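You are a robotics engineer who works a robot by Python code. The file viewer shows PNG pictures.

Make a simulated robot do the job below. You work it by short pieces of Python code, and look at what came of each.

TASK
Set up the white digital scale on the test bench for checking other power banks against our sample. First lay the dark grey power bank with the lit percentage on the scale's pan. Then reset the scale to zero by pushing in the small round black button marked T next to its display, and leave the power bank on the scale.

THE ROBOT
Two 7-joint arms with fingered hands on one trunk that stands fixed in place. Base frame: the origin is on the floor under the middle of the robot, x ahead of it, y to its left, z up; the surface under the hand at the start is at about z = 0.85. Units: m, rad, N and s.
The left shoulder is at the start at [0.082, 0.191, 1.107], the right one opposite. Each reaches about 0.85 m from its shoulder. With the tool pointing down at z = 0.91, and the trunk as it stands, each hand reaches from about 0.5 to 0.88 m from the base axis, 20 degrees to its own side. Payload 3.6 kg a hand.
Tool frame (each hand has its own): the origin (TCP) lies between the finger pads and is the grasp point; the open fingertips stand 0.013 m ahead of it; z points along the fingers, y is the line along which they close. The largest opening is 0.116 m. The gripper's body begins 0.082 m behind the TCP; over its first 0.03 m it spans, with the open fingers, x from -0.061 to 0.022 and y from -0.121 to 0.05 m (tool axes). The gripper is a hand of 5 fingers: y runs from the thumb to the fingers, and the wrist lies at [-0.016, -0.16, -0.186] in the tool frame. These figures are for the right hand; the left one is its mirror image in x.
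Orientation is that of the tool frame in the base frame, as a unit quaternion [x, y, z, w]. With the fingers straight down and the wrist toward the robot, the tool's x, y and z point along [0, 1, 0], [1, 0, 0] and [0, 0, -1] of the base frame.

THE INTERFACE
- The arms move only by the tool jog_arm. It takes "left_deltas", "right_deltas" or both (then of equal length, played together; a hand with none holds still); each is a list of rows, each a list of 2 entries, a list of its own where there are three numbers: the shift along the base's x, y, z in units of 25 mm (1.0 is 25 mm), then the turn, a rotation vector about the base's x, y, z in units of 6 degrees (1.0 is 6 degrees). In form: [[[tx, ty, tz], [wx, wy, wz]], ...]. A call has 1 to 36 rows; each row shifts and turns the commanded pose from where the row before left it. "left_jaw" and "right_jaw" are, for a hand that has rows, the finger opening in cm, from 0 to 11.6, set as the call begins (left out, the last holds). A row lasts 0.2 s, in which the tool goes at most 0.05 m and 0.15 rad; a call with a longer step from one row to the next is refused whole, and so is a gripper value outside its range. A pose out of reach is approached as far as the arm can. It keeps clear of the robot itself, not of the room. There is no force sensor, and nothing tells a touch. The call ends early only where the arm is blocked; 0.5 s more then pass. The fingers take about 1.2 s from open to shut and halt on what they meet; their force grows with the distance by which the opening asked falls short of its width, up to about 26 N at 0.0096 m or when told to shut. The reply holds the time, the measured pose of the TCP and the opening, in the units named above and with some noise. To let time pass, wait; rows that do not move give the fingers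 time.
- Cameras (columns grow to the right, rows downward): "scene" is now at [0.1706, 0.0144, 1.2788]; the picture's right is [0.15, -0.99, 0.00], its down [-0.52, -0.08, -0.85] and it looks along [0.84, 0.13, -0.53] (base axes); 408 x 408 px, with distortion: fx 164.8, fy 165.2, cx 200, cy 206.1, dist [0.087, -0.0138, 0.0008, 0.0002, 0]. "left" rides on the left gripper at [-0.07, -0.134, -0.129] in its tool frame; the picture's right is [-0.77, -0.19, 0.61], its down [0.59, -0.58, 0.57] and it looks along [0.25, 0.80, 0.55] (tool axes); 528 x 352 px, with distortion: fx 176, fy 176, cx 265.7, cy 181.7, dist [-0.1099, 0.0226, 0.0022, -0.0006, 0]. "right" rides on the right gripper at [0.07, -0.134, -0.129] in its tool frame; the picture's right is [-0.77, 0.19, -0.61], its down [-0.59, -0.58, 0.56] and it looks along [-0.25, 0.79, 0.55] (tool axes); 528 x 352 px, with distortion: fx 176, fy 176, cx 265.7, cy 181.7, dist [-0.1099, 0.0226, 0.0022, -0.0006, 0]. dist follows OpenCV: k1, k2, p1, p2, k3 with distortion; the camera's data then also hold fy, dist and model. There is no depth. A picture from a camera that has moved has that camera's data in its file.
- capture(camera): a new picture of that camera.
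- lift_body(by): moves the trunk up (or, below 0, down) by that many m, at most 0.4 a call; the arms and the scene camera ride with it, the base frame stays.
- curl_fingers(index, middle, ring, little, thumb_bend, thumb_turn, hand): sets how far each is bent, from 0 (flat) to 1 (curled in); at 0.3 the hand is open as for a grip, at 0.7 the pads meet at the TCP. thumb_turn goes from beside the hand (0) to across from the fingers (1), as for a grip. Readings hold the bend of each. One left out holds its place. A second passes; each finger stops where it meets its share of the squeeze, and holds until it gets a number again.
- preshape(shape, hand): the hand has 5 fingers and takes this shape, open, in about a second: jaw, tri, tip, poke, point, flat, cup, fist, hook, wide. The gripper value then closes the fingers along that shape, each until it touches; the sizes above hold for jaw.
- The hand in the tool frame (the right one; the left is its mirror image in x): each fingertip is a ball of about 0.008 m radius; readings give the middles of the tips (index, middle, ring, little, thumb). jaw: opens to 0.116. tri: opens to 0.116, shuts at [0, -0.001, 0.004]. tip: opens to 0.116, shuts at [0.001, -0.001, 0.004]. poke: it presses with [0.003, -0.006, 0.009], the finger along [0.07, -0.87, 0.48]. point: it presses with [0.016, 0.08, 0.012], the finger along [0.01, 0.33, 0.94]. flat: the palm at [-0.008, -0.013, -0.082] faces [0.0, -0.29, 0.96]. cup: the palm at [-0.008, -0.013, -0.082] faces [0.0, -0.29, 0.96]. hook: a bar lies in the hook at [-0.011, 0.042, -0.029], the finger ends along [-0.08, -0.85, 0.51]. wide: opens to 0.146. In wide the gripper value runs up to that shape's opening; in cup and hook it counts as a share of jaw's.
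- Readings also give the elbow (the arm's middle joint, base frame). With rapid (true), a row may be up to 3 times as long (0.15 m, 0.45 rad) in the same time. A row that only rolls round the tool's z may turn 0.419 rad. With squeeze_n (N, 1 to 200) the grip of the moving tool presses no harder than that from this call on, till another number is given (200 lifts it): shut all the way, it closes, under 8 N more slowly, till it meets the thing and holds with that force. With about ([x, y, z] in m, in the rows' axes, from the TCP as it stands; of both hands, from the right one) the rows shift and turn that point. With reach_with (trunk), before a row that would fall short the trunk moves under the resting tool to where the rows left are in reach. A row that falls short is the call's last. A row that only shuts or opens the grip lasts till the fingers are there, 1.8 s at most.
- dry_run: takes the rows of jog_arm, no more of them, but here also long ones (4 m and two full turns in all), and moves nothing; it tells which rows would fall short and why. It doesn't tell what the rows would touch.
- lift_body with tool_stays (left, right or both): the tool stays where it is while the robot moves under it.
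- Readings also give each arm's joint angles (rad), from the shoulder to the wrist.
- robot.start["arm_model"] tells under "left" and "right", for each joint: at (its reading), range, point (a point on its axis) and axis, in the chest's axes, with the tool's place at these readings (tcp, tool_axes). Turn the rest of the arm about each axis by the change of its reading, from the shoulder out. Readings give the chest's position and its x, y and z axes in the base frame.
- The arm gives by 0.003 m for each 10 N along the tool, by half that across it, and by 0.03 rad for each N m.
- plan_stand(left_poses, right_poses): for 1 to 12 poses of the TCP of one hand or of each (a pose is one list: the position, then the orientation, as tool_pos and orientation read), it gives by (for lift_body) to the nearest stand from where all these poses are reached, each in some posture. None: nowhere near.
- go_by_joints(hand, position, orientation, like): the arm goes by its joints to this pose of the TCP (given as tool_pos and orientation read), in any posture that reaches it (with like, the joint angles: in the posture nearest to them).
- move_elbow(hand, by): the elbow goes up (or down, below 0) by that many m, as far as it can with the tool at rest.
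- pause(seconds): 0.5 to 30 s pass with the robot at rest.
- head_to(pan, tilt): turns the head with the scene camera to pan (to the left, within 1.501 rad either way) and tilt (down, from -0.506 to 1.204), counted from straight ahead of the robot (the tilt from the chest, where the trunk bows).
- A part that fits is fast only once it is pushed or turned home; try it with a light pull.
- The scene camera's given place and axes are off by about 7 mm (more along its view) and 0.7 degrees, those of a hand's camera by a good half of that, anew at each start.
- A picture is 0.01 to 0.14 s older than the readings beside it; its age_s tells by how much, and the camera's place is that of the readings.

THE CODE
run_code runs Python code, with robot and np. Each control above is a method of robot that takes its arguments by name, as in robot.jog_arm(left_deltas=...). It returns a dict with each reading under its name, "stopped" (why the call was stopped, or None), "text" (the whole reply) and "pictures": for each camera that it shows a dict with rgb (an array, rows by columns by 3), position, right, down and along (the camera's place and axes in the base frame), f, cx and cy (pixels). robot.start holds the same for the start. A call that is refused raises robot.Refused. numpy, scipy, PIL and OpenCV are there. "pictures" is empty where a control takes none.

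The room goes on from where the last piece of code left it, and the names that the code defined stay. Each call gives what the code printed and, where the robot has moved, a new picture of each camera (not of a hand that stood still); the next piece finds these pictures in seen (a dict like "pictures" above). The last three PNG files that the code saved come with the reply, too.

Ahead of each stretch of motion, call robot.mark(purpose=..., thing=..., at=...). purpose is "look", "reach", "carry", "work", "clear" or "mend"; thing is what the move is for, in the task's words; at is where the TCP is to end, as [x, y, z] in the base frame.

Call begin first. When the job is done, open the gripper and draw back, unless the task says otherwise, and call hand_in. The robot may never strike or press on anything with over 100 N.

Request:
begin()

```text
The code runs in /workdir/runs/start0.
time: 0.0
left_tool_pos: [0.5138, 0.2974, 1.0609]
left_orientation: [0.707, 0.707, 0.0, 0.0]
left_opening: 0.116
left_shape: jaw
left_bend: [0.3, 0.3, 0.3, 0.3, 0.3, 0.98]
left_fingertips: [[-0.0095, 0.0665, 0.0057], [0.0101, 0.0663, 0.0045], [0.0277, 0.0659, -0.0004], [0.0434, 0.0653, -0.0206], [0.0004, -0.067, 0.0034]]
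left_joint angles: [0.726, 1.175, 0.229, 2.182, 1.096, -1.775, 0.63]
left_elbow: [0.2246, 0.4589, 1.0367]
right_tool_pos: [0.5233, -0.1473, 1.0339]
right_orientation: [0.707, 0.707, -0.001, 0.0]
right_opening: 0.1159
right_shape: jaw
right_bend: [0.3, 0.3, 0.3, 0.3, 0.3, 0.98]
right_fingertips: [[0.0092, 0.0665, 0.0048], [-0.0108, 0.0657, 0.0048], [-0.0281, 0.0664, 0.0002], [-0.0444, 0.0659, -0.0206], [0.001, -0.0668, 0.004]]
right_joint angles: [1.152, 1.04, -0.396, 2.309, 0.93, -1.855, 1.101]
right_elbow: [0.3085, -0.4059, 1.0664]
trunk travel left (down, up): [-0.3, 0.462]
chest position: [0.0503, 0.0005, 1.1073]
chest axes: [[0.987, -0.0002, -0.1604], [0.0002, 1.0, -0.0001], [0.1604, 0.0001, 0.987]]
head pan, tilt: [0.148, 0.559]
at 0 s; pictures: scene, right, left
```

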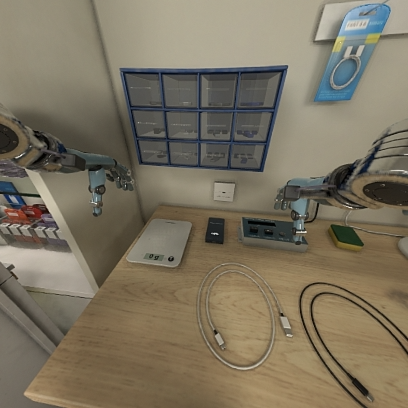

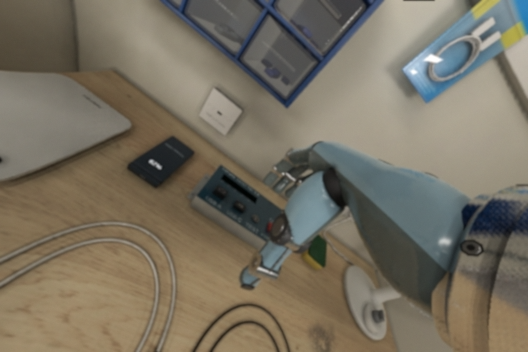

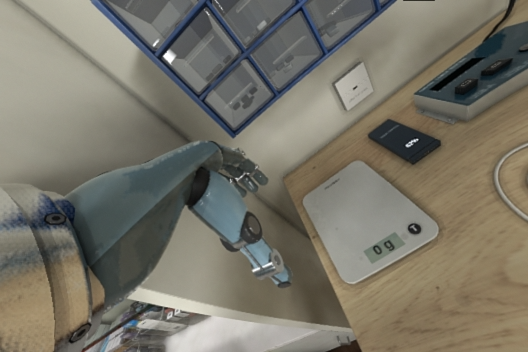

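```python
import cv2, pickle
from PIL import Image
S=robot.start
print(S.keys())
for k,v in S['pictures'].items():
    print(k,{a:(b if a!='rgb' else b.shape) for a,b in v.items()})
print(S['arm_model'])
def save(p,name,box=None,s=3):
    im=Image.fromarray(p['rgb'])
    if box: im=im.crop(box)
    im=im.resize((int(im.width*s),int(im.height*s)),Image.BICUBIC)
    im.save(name)
P0=S['pictures']
save(P0['scene'],'a.png',(110,170,330,300),5)
save(P0['left'],'b.png',(270,70,528,300),4.5)
save(P0['right'],'c.png',(0,40,300,260),4)
```

```text
dict_keys(['stopped', 'text', 'time', 'left_tool_pos', 'left_orientation', 'left_opening', 'left_shape', 'left_bend', 'left_fingertips', 'left_joint angles', 'left_elbow', 'right_tool_pos', 'right_orientation', 'right_opening', 'right_shape', 'right_bend', 'right_fingertips', 'right_joint angles', 'right_elbow', 'trunk travel left (down, up)', 'chest position', 'chest axes', 'head pan, tilt', 'pictures', 'arm_model'])
scene {'position': array([0.1706, 0.0144, 1.2788]), 'right': array([ 0.1481, -0.989 ,  0.    ]), 'down': array([-0.5244, -0.0786, -0.8478]), 'along': array([ 0.8385,  0.1255, -0.5302]), 'f': 164.8, 'cx': 200.0, 'cy': 206.1, 'fy': 165.2, 'dist': array([ 0.087 , -0.0138,  0.0008,  0.0002,  0.    ]), 'model': 'radial', 'age_s': 0.02, 'rgb': (408, 408, 3)}
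right {'position': array([ 0.3903, -0.0771,  1.1627]), 'right': array([ 0.1868, -0.7689,  0.6114]), 'down': array([-0.5775, -0.5895, -0.5648]), 'along': array([ 0.7947, -0.2475, -0.5542]), 'f': 176.0, 'cx': 265.7, 'cy': 181.7, 'fy': 176.0, 'dist': array([-0.1099,  0.0226,  0.0022, -0.0006,  0.    ]), 'model': 'radial', 'age_s': 0.026, 'rgb': (352, 528, 3)}
left {'position': array([0.3791, 0.2299, 1.1888]), 'right': array([-0.1883, -0.7694, -0.6103]), 'down': array([-0.5767,  0.5896, -0.5654]), 'along': array([ 0.795 ,  0.2455, -0.5548]), 'f': 176.0, 'cx': 265.7, 'cy': 181.7, 'fy': 176.0, 'dist': array([-0.1099,  0.0226,  0.0022, -0.0006,  0.    ]), 'model': 'radial', 'age_s': 0.02, 'rgb': (352, 528, 3)}
{'left': {'at': [0.72641, 1.17513, 0.22846, 2.18184, 1.09676, -1.77552, 0.62937], 'range': [[-1.15192, 2.96706], [-0.40143, 2.56563], [-2.56563, 2.56563], [0.03491, 2.51327], [-2.86234, 2.86234], [-2.00713, 2.00713], [-3.00197, 3.00197]], 'point': [[0.0196, 0.1245, 0.0], [0.0329, 0.191, 0.0049], [0.0728, 0.2729, -0.0167], [0.1836, 0.4613, -0.0442], [0.2278, 0.4276, 0.0349], [0.2782, 0.3147, 0.1868], [0.3244, 0.3147, 0.1571]], 'axis': [[0.0001, -0.9553, -0.2956], [0.7474, -0.1963, 0.6347], [-0.4257, -0.875, 0.2307], [0.6661, -0.4756, -0.5745], [-0.2574, 0.5764, -0.7756], [-0.3188, -0.8083, -0.495], [-0.8408, 0.0001, 0.5413]], 'slides': [False, False, False, False, False, False, False], 'tcp': [0.4661, 0.2985, 0.0286], 'tool_axes': [[0.0002, 1.0, 0.0], [0.9871, -0.0002, 0.1603], [0.1603, 0.0, -0.9871]]}, 'right': {'at': [1.15227, 1.04074, -0.39567, 2.30977, 0.92939, -1.85581, 1.1006], 'range': [[-1.15192, 2.96706], [-0.40143, 2.56563], [-2.56563, 2.56563], [0.03491, 2.51327], [-2.86234, 2.86234], [-2.00713, 2.00713], [-3.00197, 3.00197]], 'point': [[0.0196, -0.1247, 0.0], [0.038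, -0.1892, 0.0114], [0.1011, -0.2578, 0.0033], [0.2662, -0.4037, 0.0024], [0.2926, -0.331, 0.0604], [0.2924, -0.1634, 0.1617], [0.3386, -0.1634, 0.1319]], 'axis': [[-0.0001, -0.9554, 0.2954], [-0.4061, -0.2699, -0.873], [0.6743, -0.7334, -0.0869], [-0.4126, -0.4717, 0.7793], [-0.0013, 0.8558, 0.5173], [0.4831, -0.4524, 0.7497], [0.8406, 0.0002, -0.5416]], 'slides': [False, False, False, False, False, False, False], 'tcp': [0.4802, -0.1472, 0.0034], 'tool_axes': [[-0.0005, 1.0, -0.0005], [0.9871, 0.0006, 0.16], [0.16, -0.0004, -0.9871]]}}
at 0 s; pictures: a.png, b.png, c.png
```

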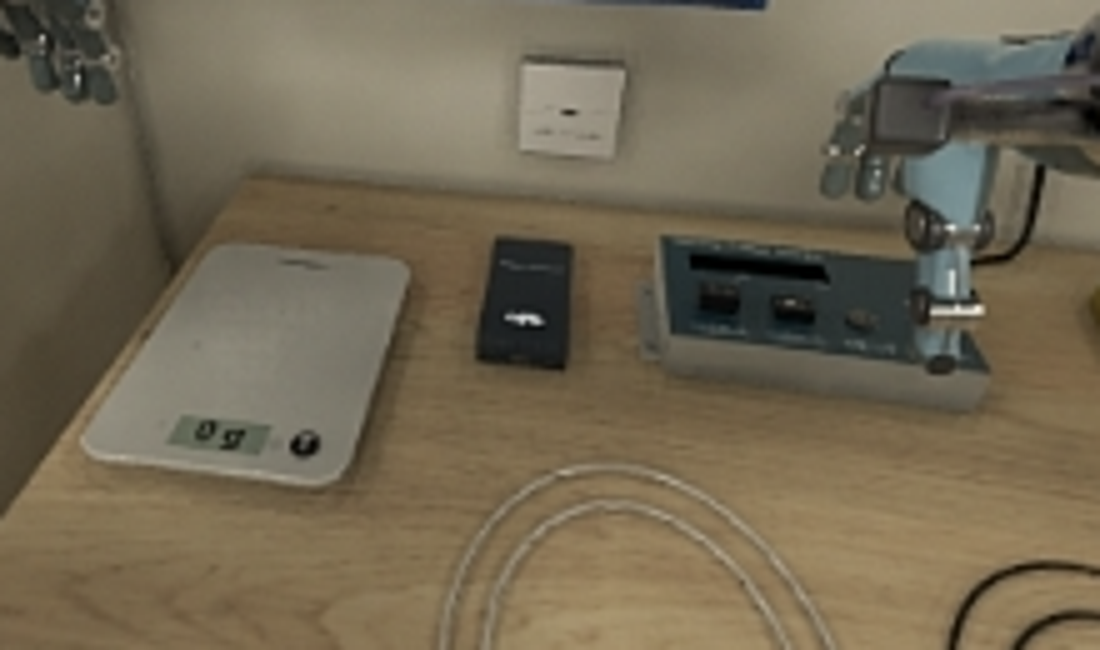

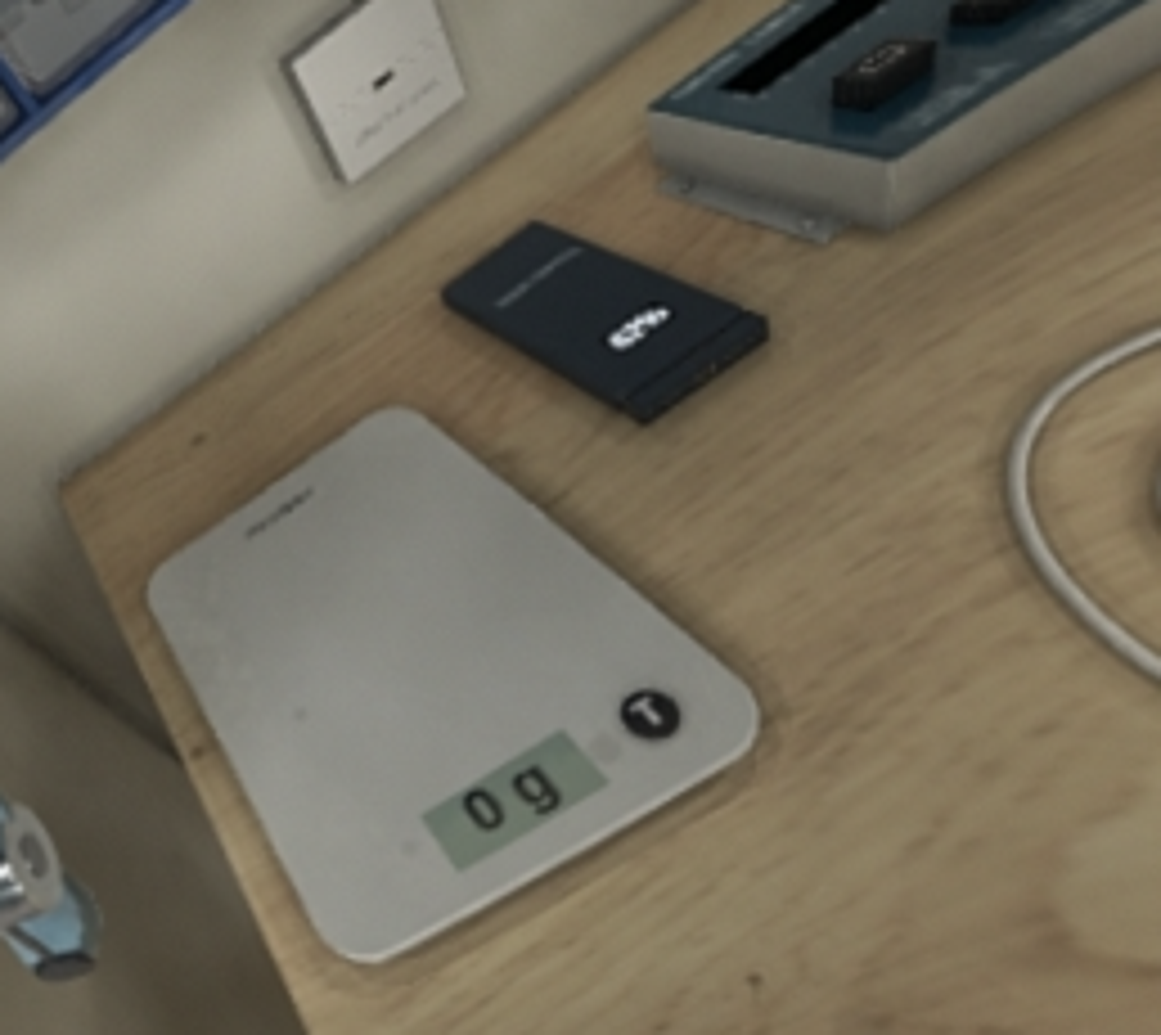

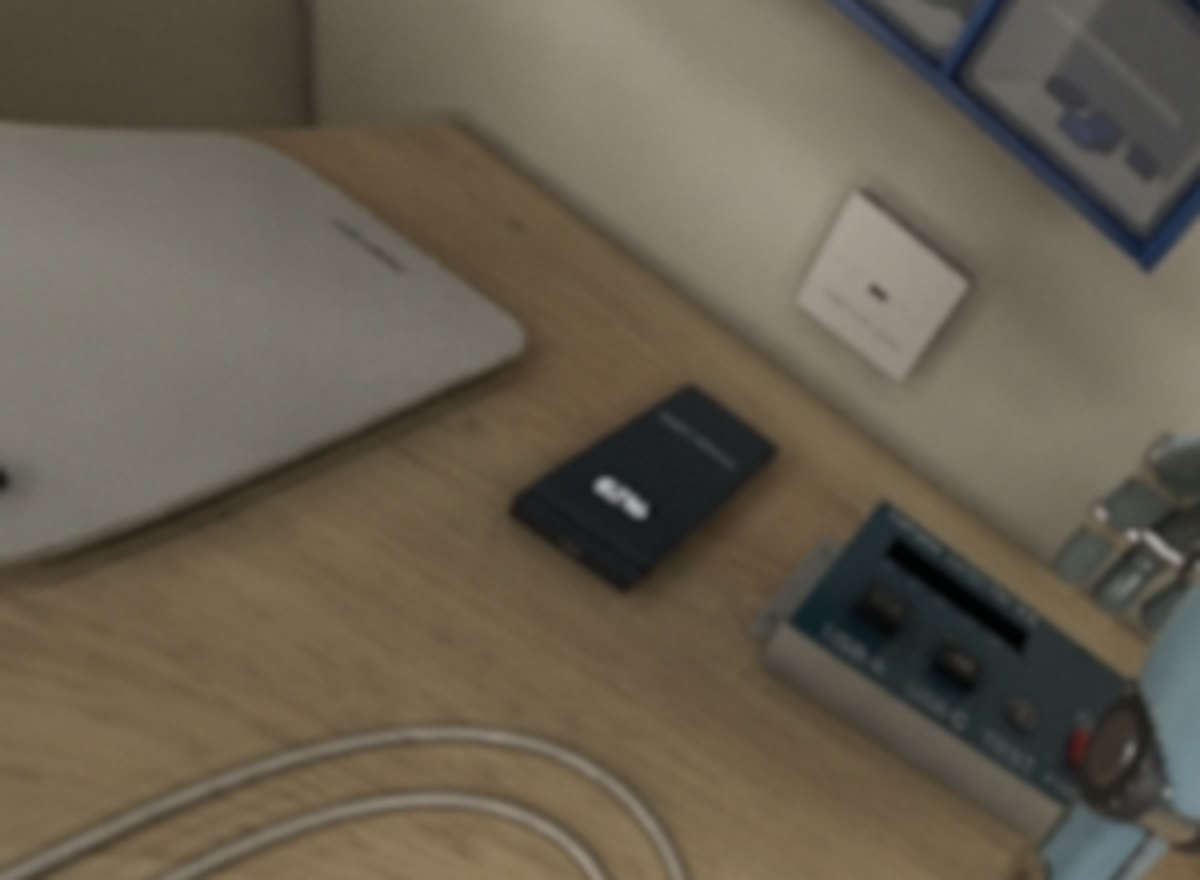

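```python
def KD(p): return np.array([[p['f'],0,p['cx']],[0,p['fy'],p['cy']],[0,0,1.]]),np.array(p['dist'],float)
def Rm(p): return np.array([p['right'],p['down'],p['along']]).T
def ray(p,uv):
    K,D=KD(p)
    x=cv2.undistortPointsIter(np.array([[uv]],float),K,D,None,None,(3,100,1e-9))[0,0]
    d=Rm(p)@np.array([x[0],x[1],1]); return np.array(p['position']),d/np.linalg.norm(d)
def proj(p,X):
    K,D=KD(p); X=np.atleast_2d(np.array(X,float))
    c=(X-p['position'])@Rm(p)
    return cv2.projectPoints(c,np.zeros(3),np.zeros(3),K,D)[0][:,0]
def onz(p,uv,z):
    o,d=ray(p,uv); return o+d*(z-o[2])/d[2]
def tri(*a):
    A=np.zeros((3,3));b=np.zeros(3);rs=[ray(p,uv) for p,uv in a]
    for o,d in rs:
        M=np.eye(3)-np.outer(d,d);A+=M;b+=M@o
    X=np.linalg.solve(A,b)
    return X.round(4),[round(float(np.linalg.norm(np.cross(X-o,d))),4) for o,d in rs]
def un(uv,box,s): return ((uv[0]+.5)/s-.5+box[0],(uv[1]+.5)/s-.5+box[1])
sc=lambda *uv:(P0['scene'],un(uv,(110,170),5))
le=lambda *uv:(P0['left'],un(uv,(270,70),4.5))
ri=lambda *uv:(P0['right'],un(uv,(0,40),4))
print('pb FL',tri(sc(497,238),le(443,291),ri(692,384)))
print('pb FR',tri(sc(573,242),le(533,221),ri(778,446)))
print('pb NL top',tri(sc(477,350),le(641,407),ri(513,503)))
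print('pb NR top',tri(sc(567,357),le(768,319),ri(627,576)))
print('pb NL bot',tri(sc(477,362),le(643,423),ri(513,517)))
print('pb NR bot',tri(sc(565,369),le(768,337),ri(624,592)))
print('pct',tri(sc(525,319),le(638,327),ri(621,498)))
print('T',tri(sc(305,443),le(650,714)))
print('logo',tri(sc(304,264),le(280,512),ri(368,245)))
print('bench corner',tri(sc(250,177),le(60,485),ri(455,118)))
print('socket',tri(sc(568,112),le(383,79),ri(878,292)))
print('knot',tri(sc(331,208),le(198,439),ri(517,224)))
print('tester FL top',tri(sc(660,236),le(649,108),ri(885,502)))
print('tester NL top',tri(sc(668,335),le(890,160),ri(788,622)))
print('tester NL bot',tri(sc(668,374),le(890,230),ri(765,660)))
print('disp',tri(sc(182,416),le(422,817)),tri(sc(272,425),le(565,730)),tri(sc(266,455),le(608,780)),tri(sc(167,445),le(460,872)))
```

```text
pb FL (array([0.7411, 0.0615, 0.8616]), [0.0036, 0.0016, 0.0021])
pb FR (array([ 0.7427, -0.0017,  0.8623]), [0.0046, 0.0019, 0.0029])
pb NL top (array([0.6023, 0.0611, 0.8623]), [0.0041, 0.001, 0.0042])
pb NR top (array([ 6.005e-01, -7.000e-04,  8.665e-01]), [0.0044, 0.0022, 0.0027])
pb NL bot (array([0.6036, 0.0609, 0.8502]), [0.0037, 0.0009, 0.0035])
pb NR bot (array([ 0.6014, -0.0012,  0.854 ]), [0.0044, 0.0018, 0.0033])
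pct (array([0.6364, 0.0303, 0.866 ]), [0.0038, 0.0013, 0.003])
T (array([0.4943, 0.1556, 0.8771]), [0.0043, 0.0043])
logo (array([0.67  , 0.2109, 0.8701]), [0.0049, 0.0026, 0.0028])
bench corner (array([0.8273, 0.3165, 0.8495]), [0.0027, 0.0018, 0.001])
socket (array([0.8212, 0.0102, 0.9474]), [0.0017, 0.0002, 0.0017])
knot (array([0.7801, 0.2208, 0.8492]), [0.0052, 0.0024, 0.003])
tester FL top (array([ 0.7324, -0.0728,  0.8852]), [0.0033, 0.0004, 0.0029])
tester NL top (array([ 0.6139, -0.0706,  0.8872]), [0.0028, 0.0001, 0.0028])
tester NL bot (array([ 0.6142, -0.0735,  0.8501]), [0.0028, 0.0019, 0.0013])
disp (array([0.5041, 0.238 , 0.8776]), [0.0045, 0.0045]) (array([0.5046, 0.18  , 0.8771]), [0.0044, 0.0044]) (array([0.4861, 0.1788, 0.8715]), [0.0054, 0.0054]) (array([0.4817, 0.2374, 0.8777]), [0.0046, 0.0046])
at 0 s; pictures: none, as the robot has not moved
```

```python
save(P0['scene'],'a.png',(0,0,408,408),3)
save(P0['left'],'b.png',(0,0,528,352),2.5)
save(P0['right'],'c.png',(0,0,528,352),2.5)
```

```text
at 0 s; pictures: a.png, b.png, c.png
```

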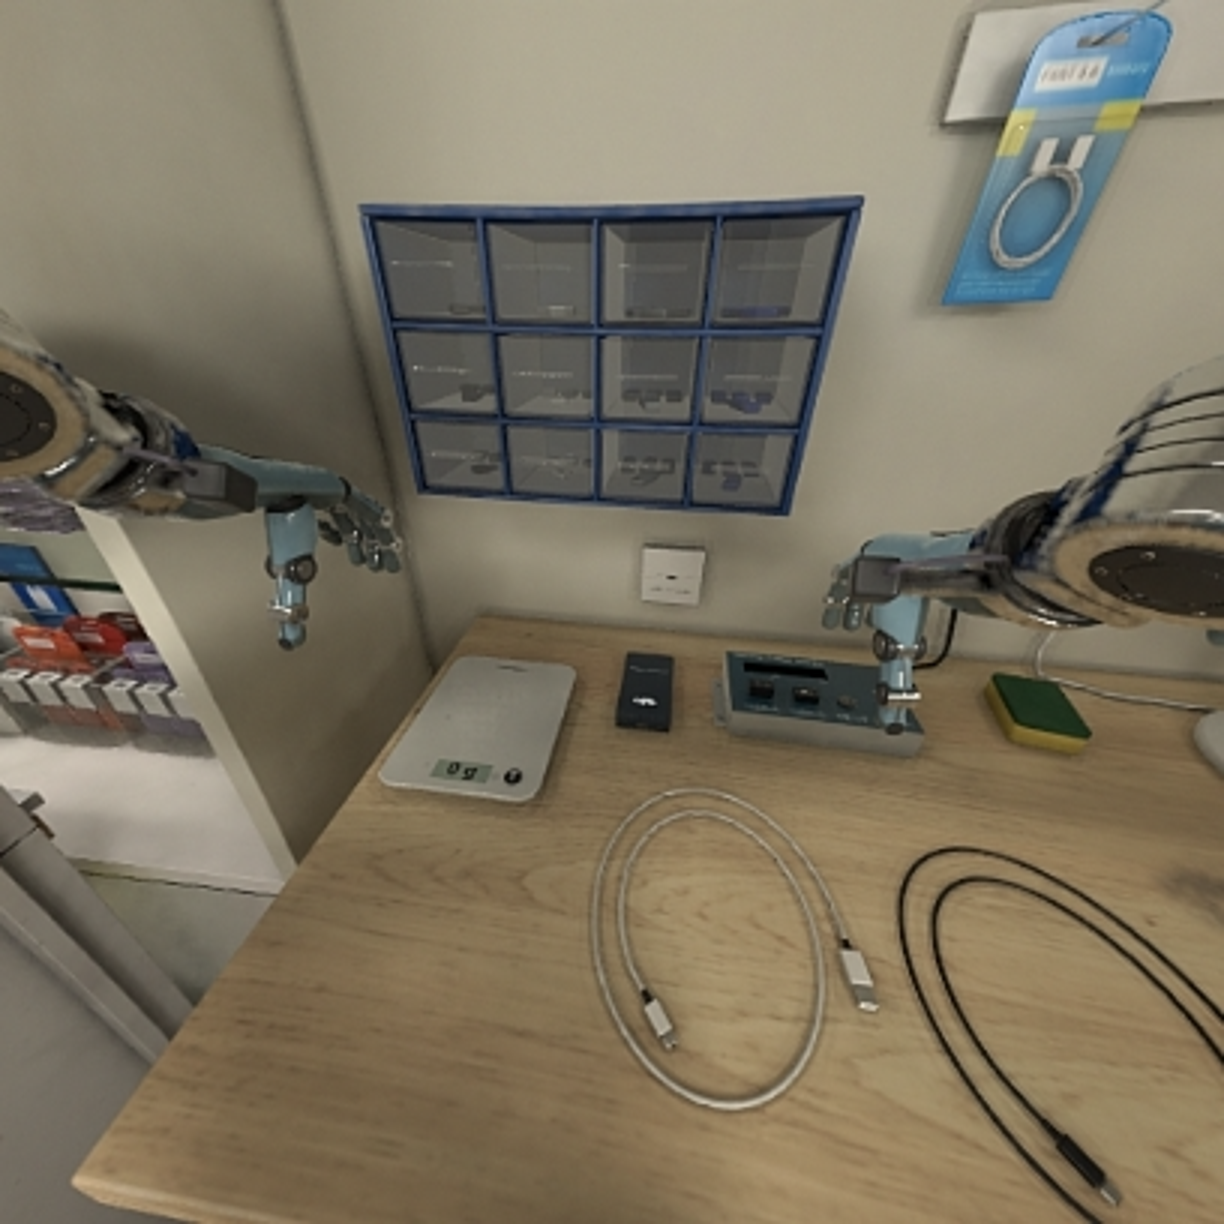

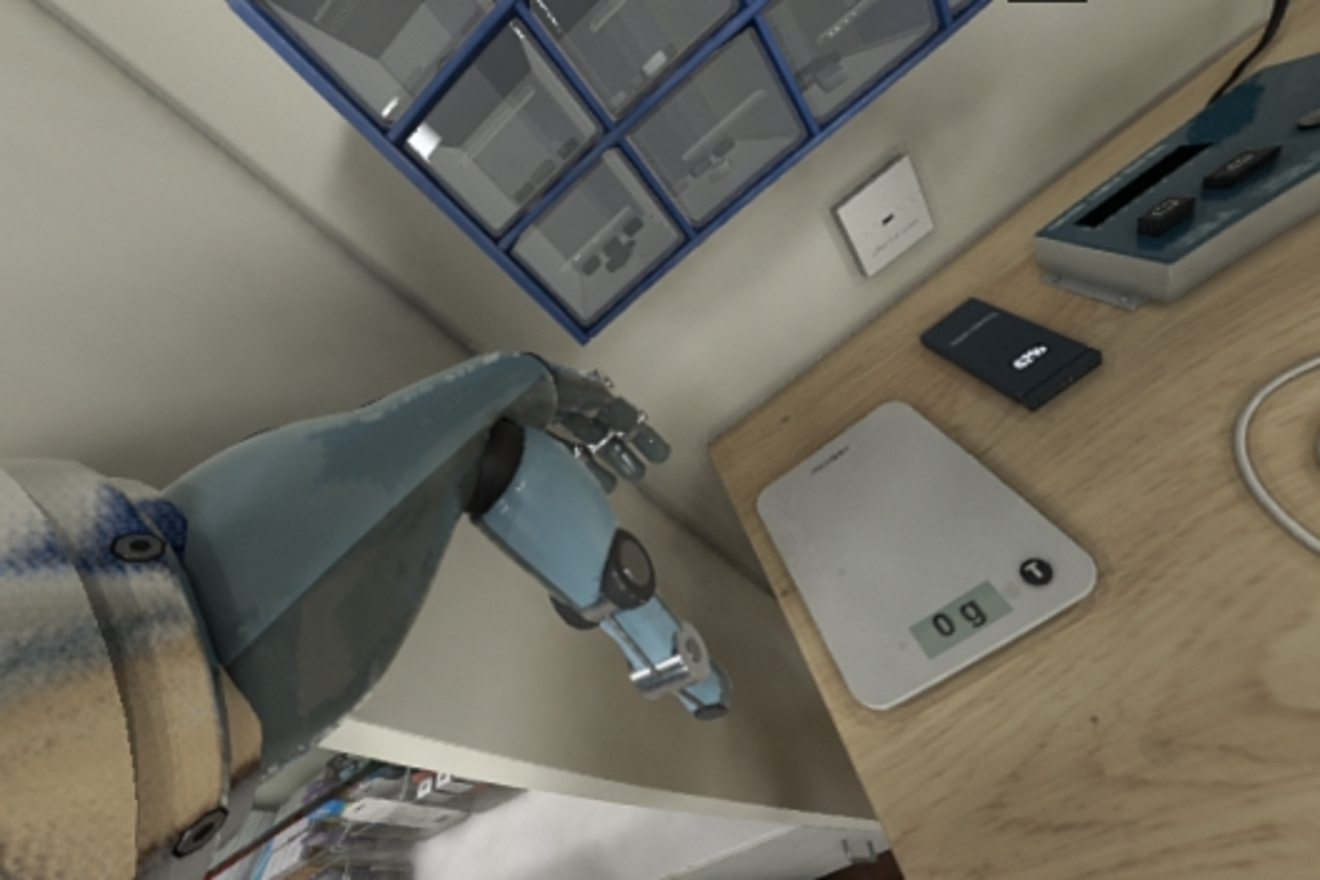

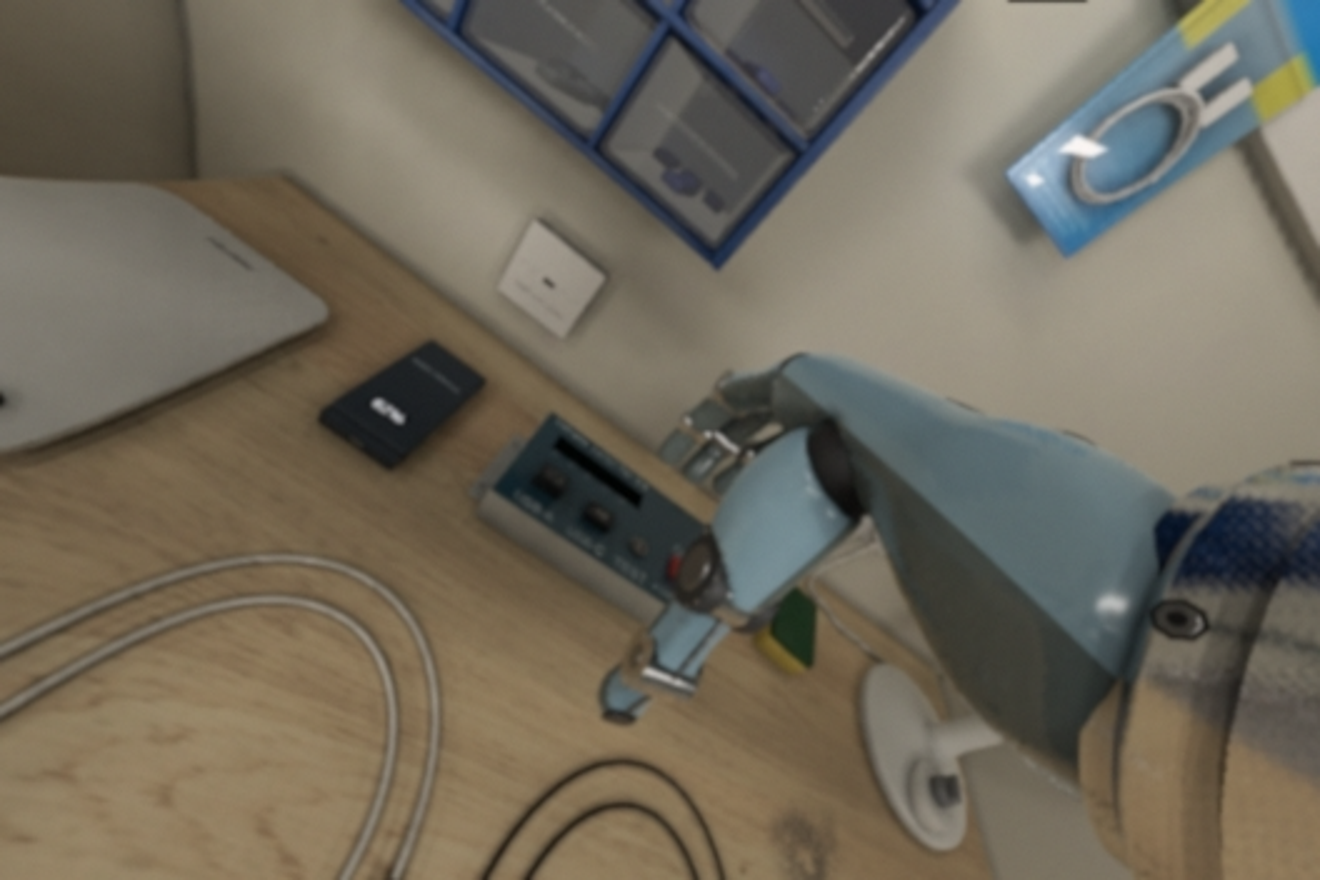

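```python
from scipy.spatial.transform import Rotation as Ro, Slerp
sc3=lambda *uv:(P0['scene'],un(uv,(0,0),3))
le3=lambda *uv:(P0['left'],un(uv,(0,0),2.5))
ri3=lambda *uv:(P0['right'],un(uv,(0,0),2.5))
print('cab BL',tri(sc3(418,494),le3(585,345)))
print('cab BR',tri(sc3(790,516),ri3(717,268)))
print('pack BL',tri(sc3(943,305),ri3(1007,174)))
print('lamp base',onz(*ri3(920,760),0.86))
print('sponge',tri(sc3(1090,738),ri3(811,668)))
# wall corner: intersect ray with x=0.83
for a in [sc3(330,230),sc3(400,520),le3(200,130),ri3(190,100)]:
    o,d=ray(*a); print('corner',o+d*(0.83-o[0])/d[0])
for a in [le(390,405),le(147,590),le(370,963),le(758,720),le(420,415),le(745,685),le(160,565),le(330,945),le(400,955),le(745,755),le(375,410),le(150,610)]:
    print('scale',onz(*a,0.873).round(4))
def quatR(q): return Ro.from_quat(q)
def Rtool(yaw,tilt=0):
    # yaw: direction of tool y from +X ; tilt: rotation about tool x
    y=np.array([np.cos(yaw),np.sin(yaw),0]);z=np.array([0,0,-1.]);x=np.cross(y,z)
    return Ro.from_matrix(np.array([x,y,z]).T)*Ro.from_rotvec([tilt,0,0])
def rows_from(p0,R0,poses):
    rows=[];p=np.array(p0,float);R=R0
    for q,Q in poses:
        q=np.array(q,float)
        rows.append([((q-p)/0.025).tolist(),((Q*R.inv()).as_rotvec()/np.radians(6)).tolist()]);p=q;R=Q
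    return rows
for h,sg in(('left',-1),('right',1)):
    R=Rtool(sg*np.pi/2)
    poses=[([0.672,0.03,0.93],R),([0.672,0.03,0.864],R),([0.672,0.03,0.92],R),([0.605,0.21,0.92],R),([0.605,0.21,0.887],R),([0.605,0.21,0.94],R),([0.494,0.156-sg*0.08,0.89],R)]
    r=robot.dry_run(**{h+'_deltas':rows_from(S[h+'_tool_pos'],quatR(S[h+'_orientation']),poses)})
    print(h,r['text'])
```

```text
cab BL (array([0.7045, 0.3093, 1.0908]), [0.0018, 0.0018])
cab BR (array([ 0.6638, -0.0988,  1.1032]), [0.0005, 0.0005])
pack BL (array([ 0.7672, -0.2122,  1.2683]), [0.0006, 0.0006])
lamp base [ 0.63418865 -0.67827884  0.86      ]
sponge (array([ 0.6329, -0.421 ,  0.8934]), [0.0021, 0.0021])
corner [0.83       0.41273846 1.33513454]
corner [0.83       0.41530883 1.00769298]
corner [0.83       0.43081823 1.38923422]
corner [0.83       0.42705632 0.84972552]
scale [0.6809 0.1356 0.873 ]
scale [0.6733 0.293  0.873 ]
scale [0.4678 0.2835 0.873 ]
scale [0.4734 0.1349 0.873 ]
scale [0.6636 0.1299 0.873 ]
scale [0.4841 0.1291 0.873 ]
scale [0.683  0.2802 0.873 ]
scale [0.4791 0.2932 0.873 ]
scale [0.4656 0.273  0.873 ]
scale [0.4668 0.1458 0.873 ]
scale [0.6842 0.1425 0.873 ]
scale [0.6604 0.2966 0.873 ]
left every row is in reach
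left fingertips at the last pose, as now bent (base frame): [[0.484, 0.171, 0.885], [0.503, 0.171, 0.885], [0.521, 0.171, 0.89], [0.537, 0.171, 0.91], [0.493, 0.304, 0.886]]
right every row is in reach
right fingertips at the last pose, as now bent (base frame): [[0.485, 0.142, 0.885], [0.504, 0.142, 0.885], [0.522, 0.142, 0.89], [0.538, 0.142, 0.91], [0.494, 0.009, 0.886]]
at 0 s; pictures: scene
```

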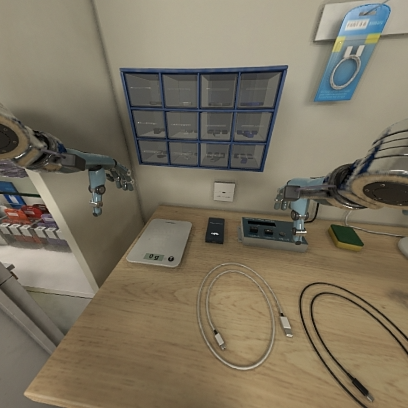

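```python
def cap(c,n=6):
    L=[robot.capture(camera=c) for _ in range(n)]
    ps=[l['pictures'][c] for l in L]
    p=dict(ps[0]); p['rgb']=np.mean([q['rgb'].astype(float) for q in ps],0).round().astype(np.uint8)
    for k in('position','right','down','along'): p[k]=np.mean([q[k] for q in ps],0)
    p['read']=L
    return p
A={c:cap(c) for c in('scene','left','right')}
for c in A: print(c,A[c]['position'],A[c]['along'],P0[c]['position'])
def saveg(p,name,box,s,gamma=0.6):
    a=(255*(p['rgb']/255.)**gamma).astype(np.uint8)
    im=Image.fromarray(a).crop(box); im=im.resize((int(im.width*s),int(im.height*s)),Image.BICUBIC); im.save(name)
saveg(A['scene'],'a.png',(195,205,255,255),18)
saveg(A['left'],'b.png',(360,105,450,175),13)
saveg(A['right'],'c.png',(118,125,208,195),13)
```

```text
scene [0.1706 0.0144 1.2788] [ 0.8385  0.1255 -0.5302] [0.1706 0.0144 1.2788]
left [0.3791 0.2299 1.1888] [ 0.795   0.2455 -0.5548] [0.3791 0.2299 1.1888]
right [ 0.3903 -0.0771  1.1627] [ 0.7947 -0.2475 -0.5542] [ 0.3903 -0.0771  1.1627]
at 0 s; pictures: a.png, b.png, c.png
```

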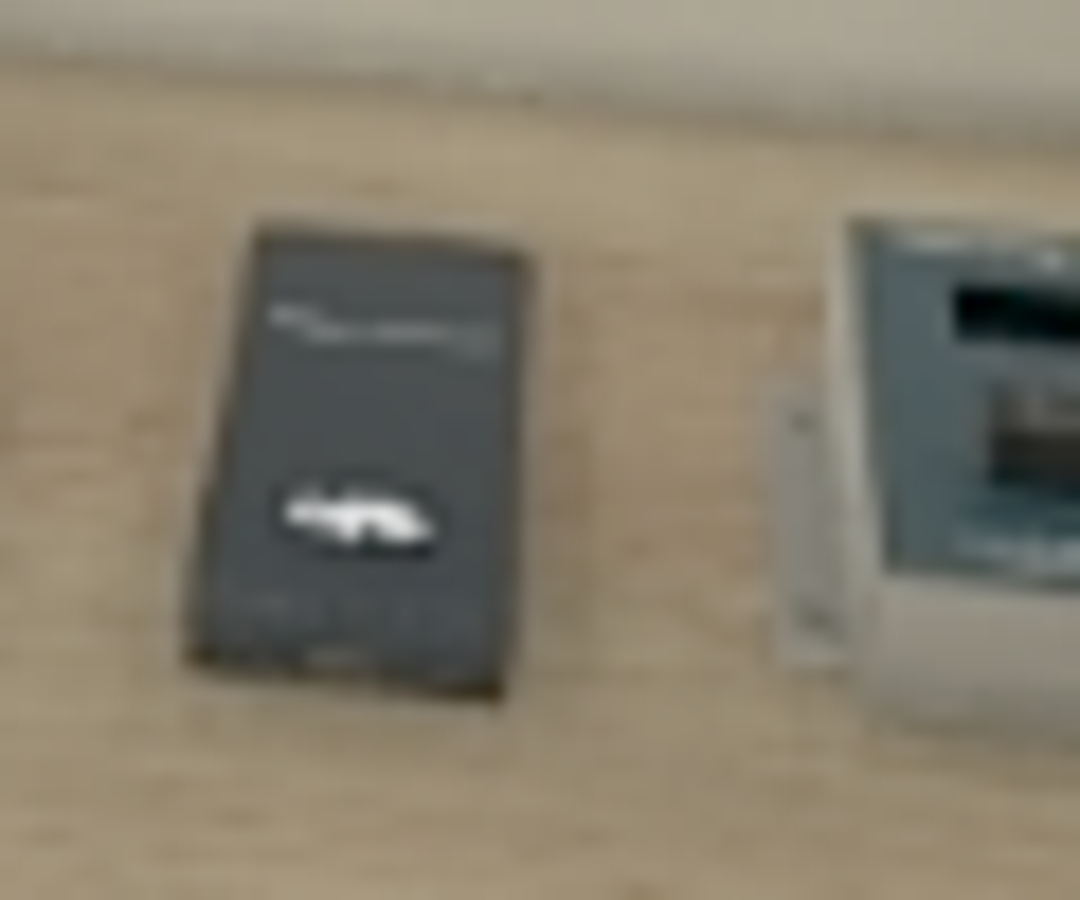

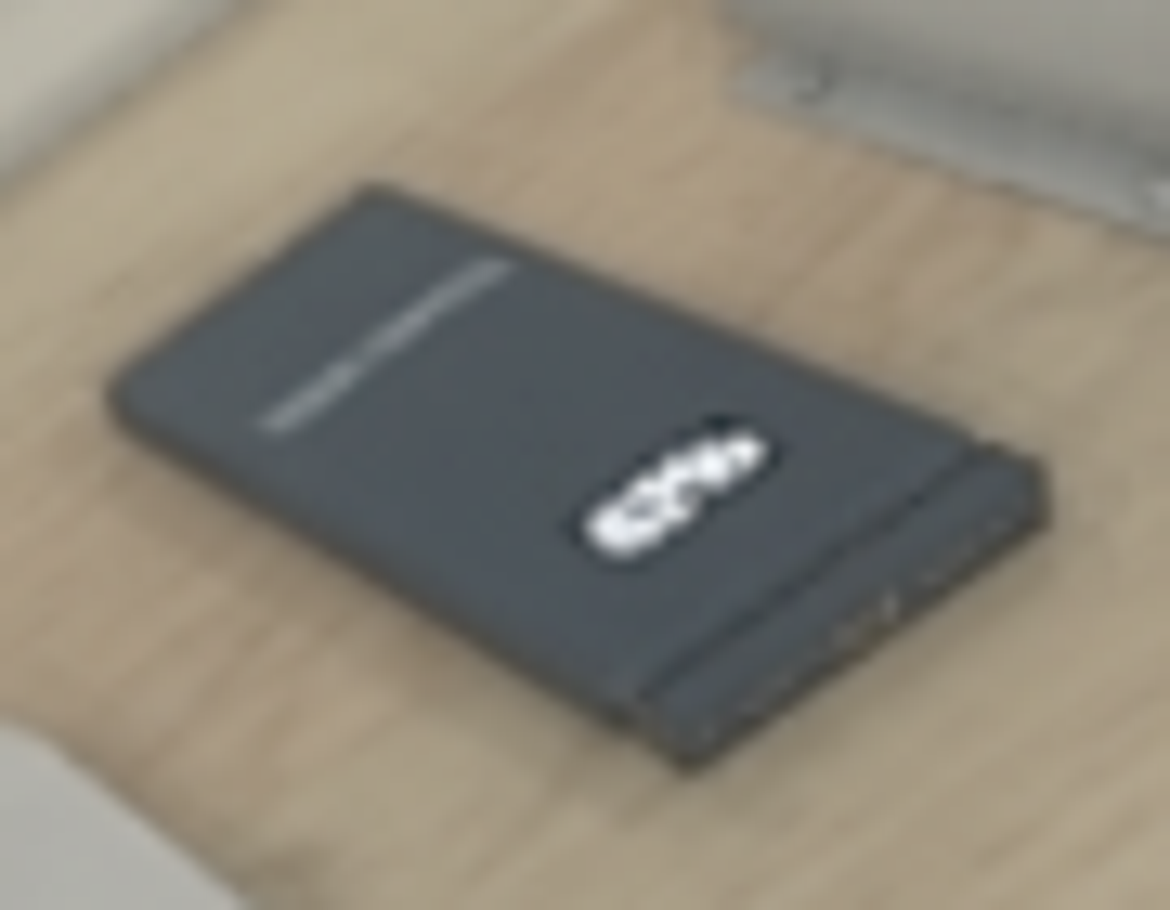

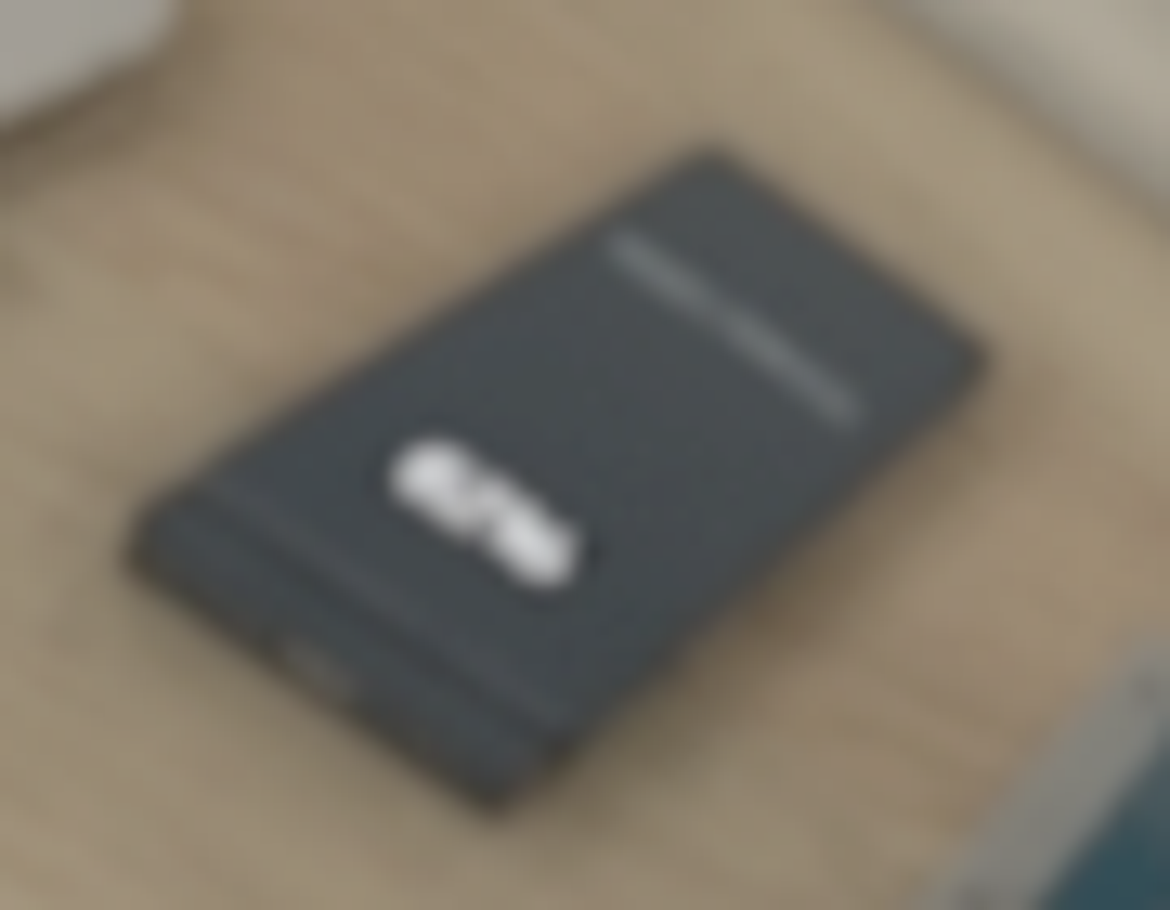

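```python
saveg(A['scene'],'a.png',(125,100,285,210),8)
saveg(A['left'],'b.png',(140,0,400,145),5)
saveg(A['right'],'c.png',(150,0,390,145),5)
```

```text
at 0 s; pictures: a.png, b.png, c.png
```

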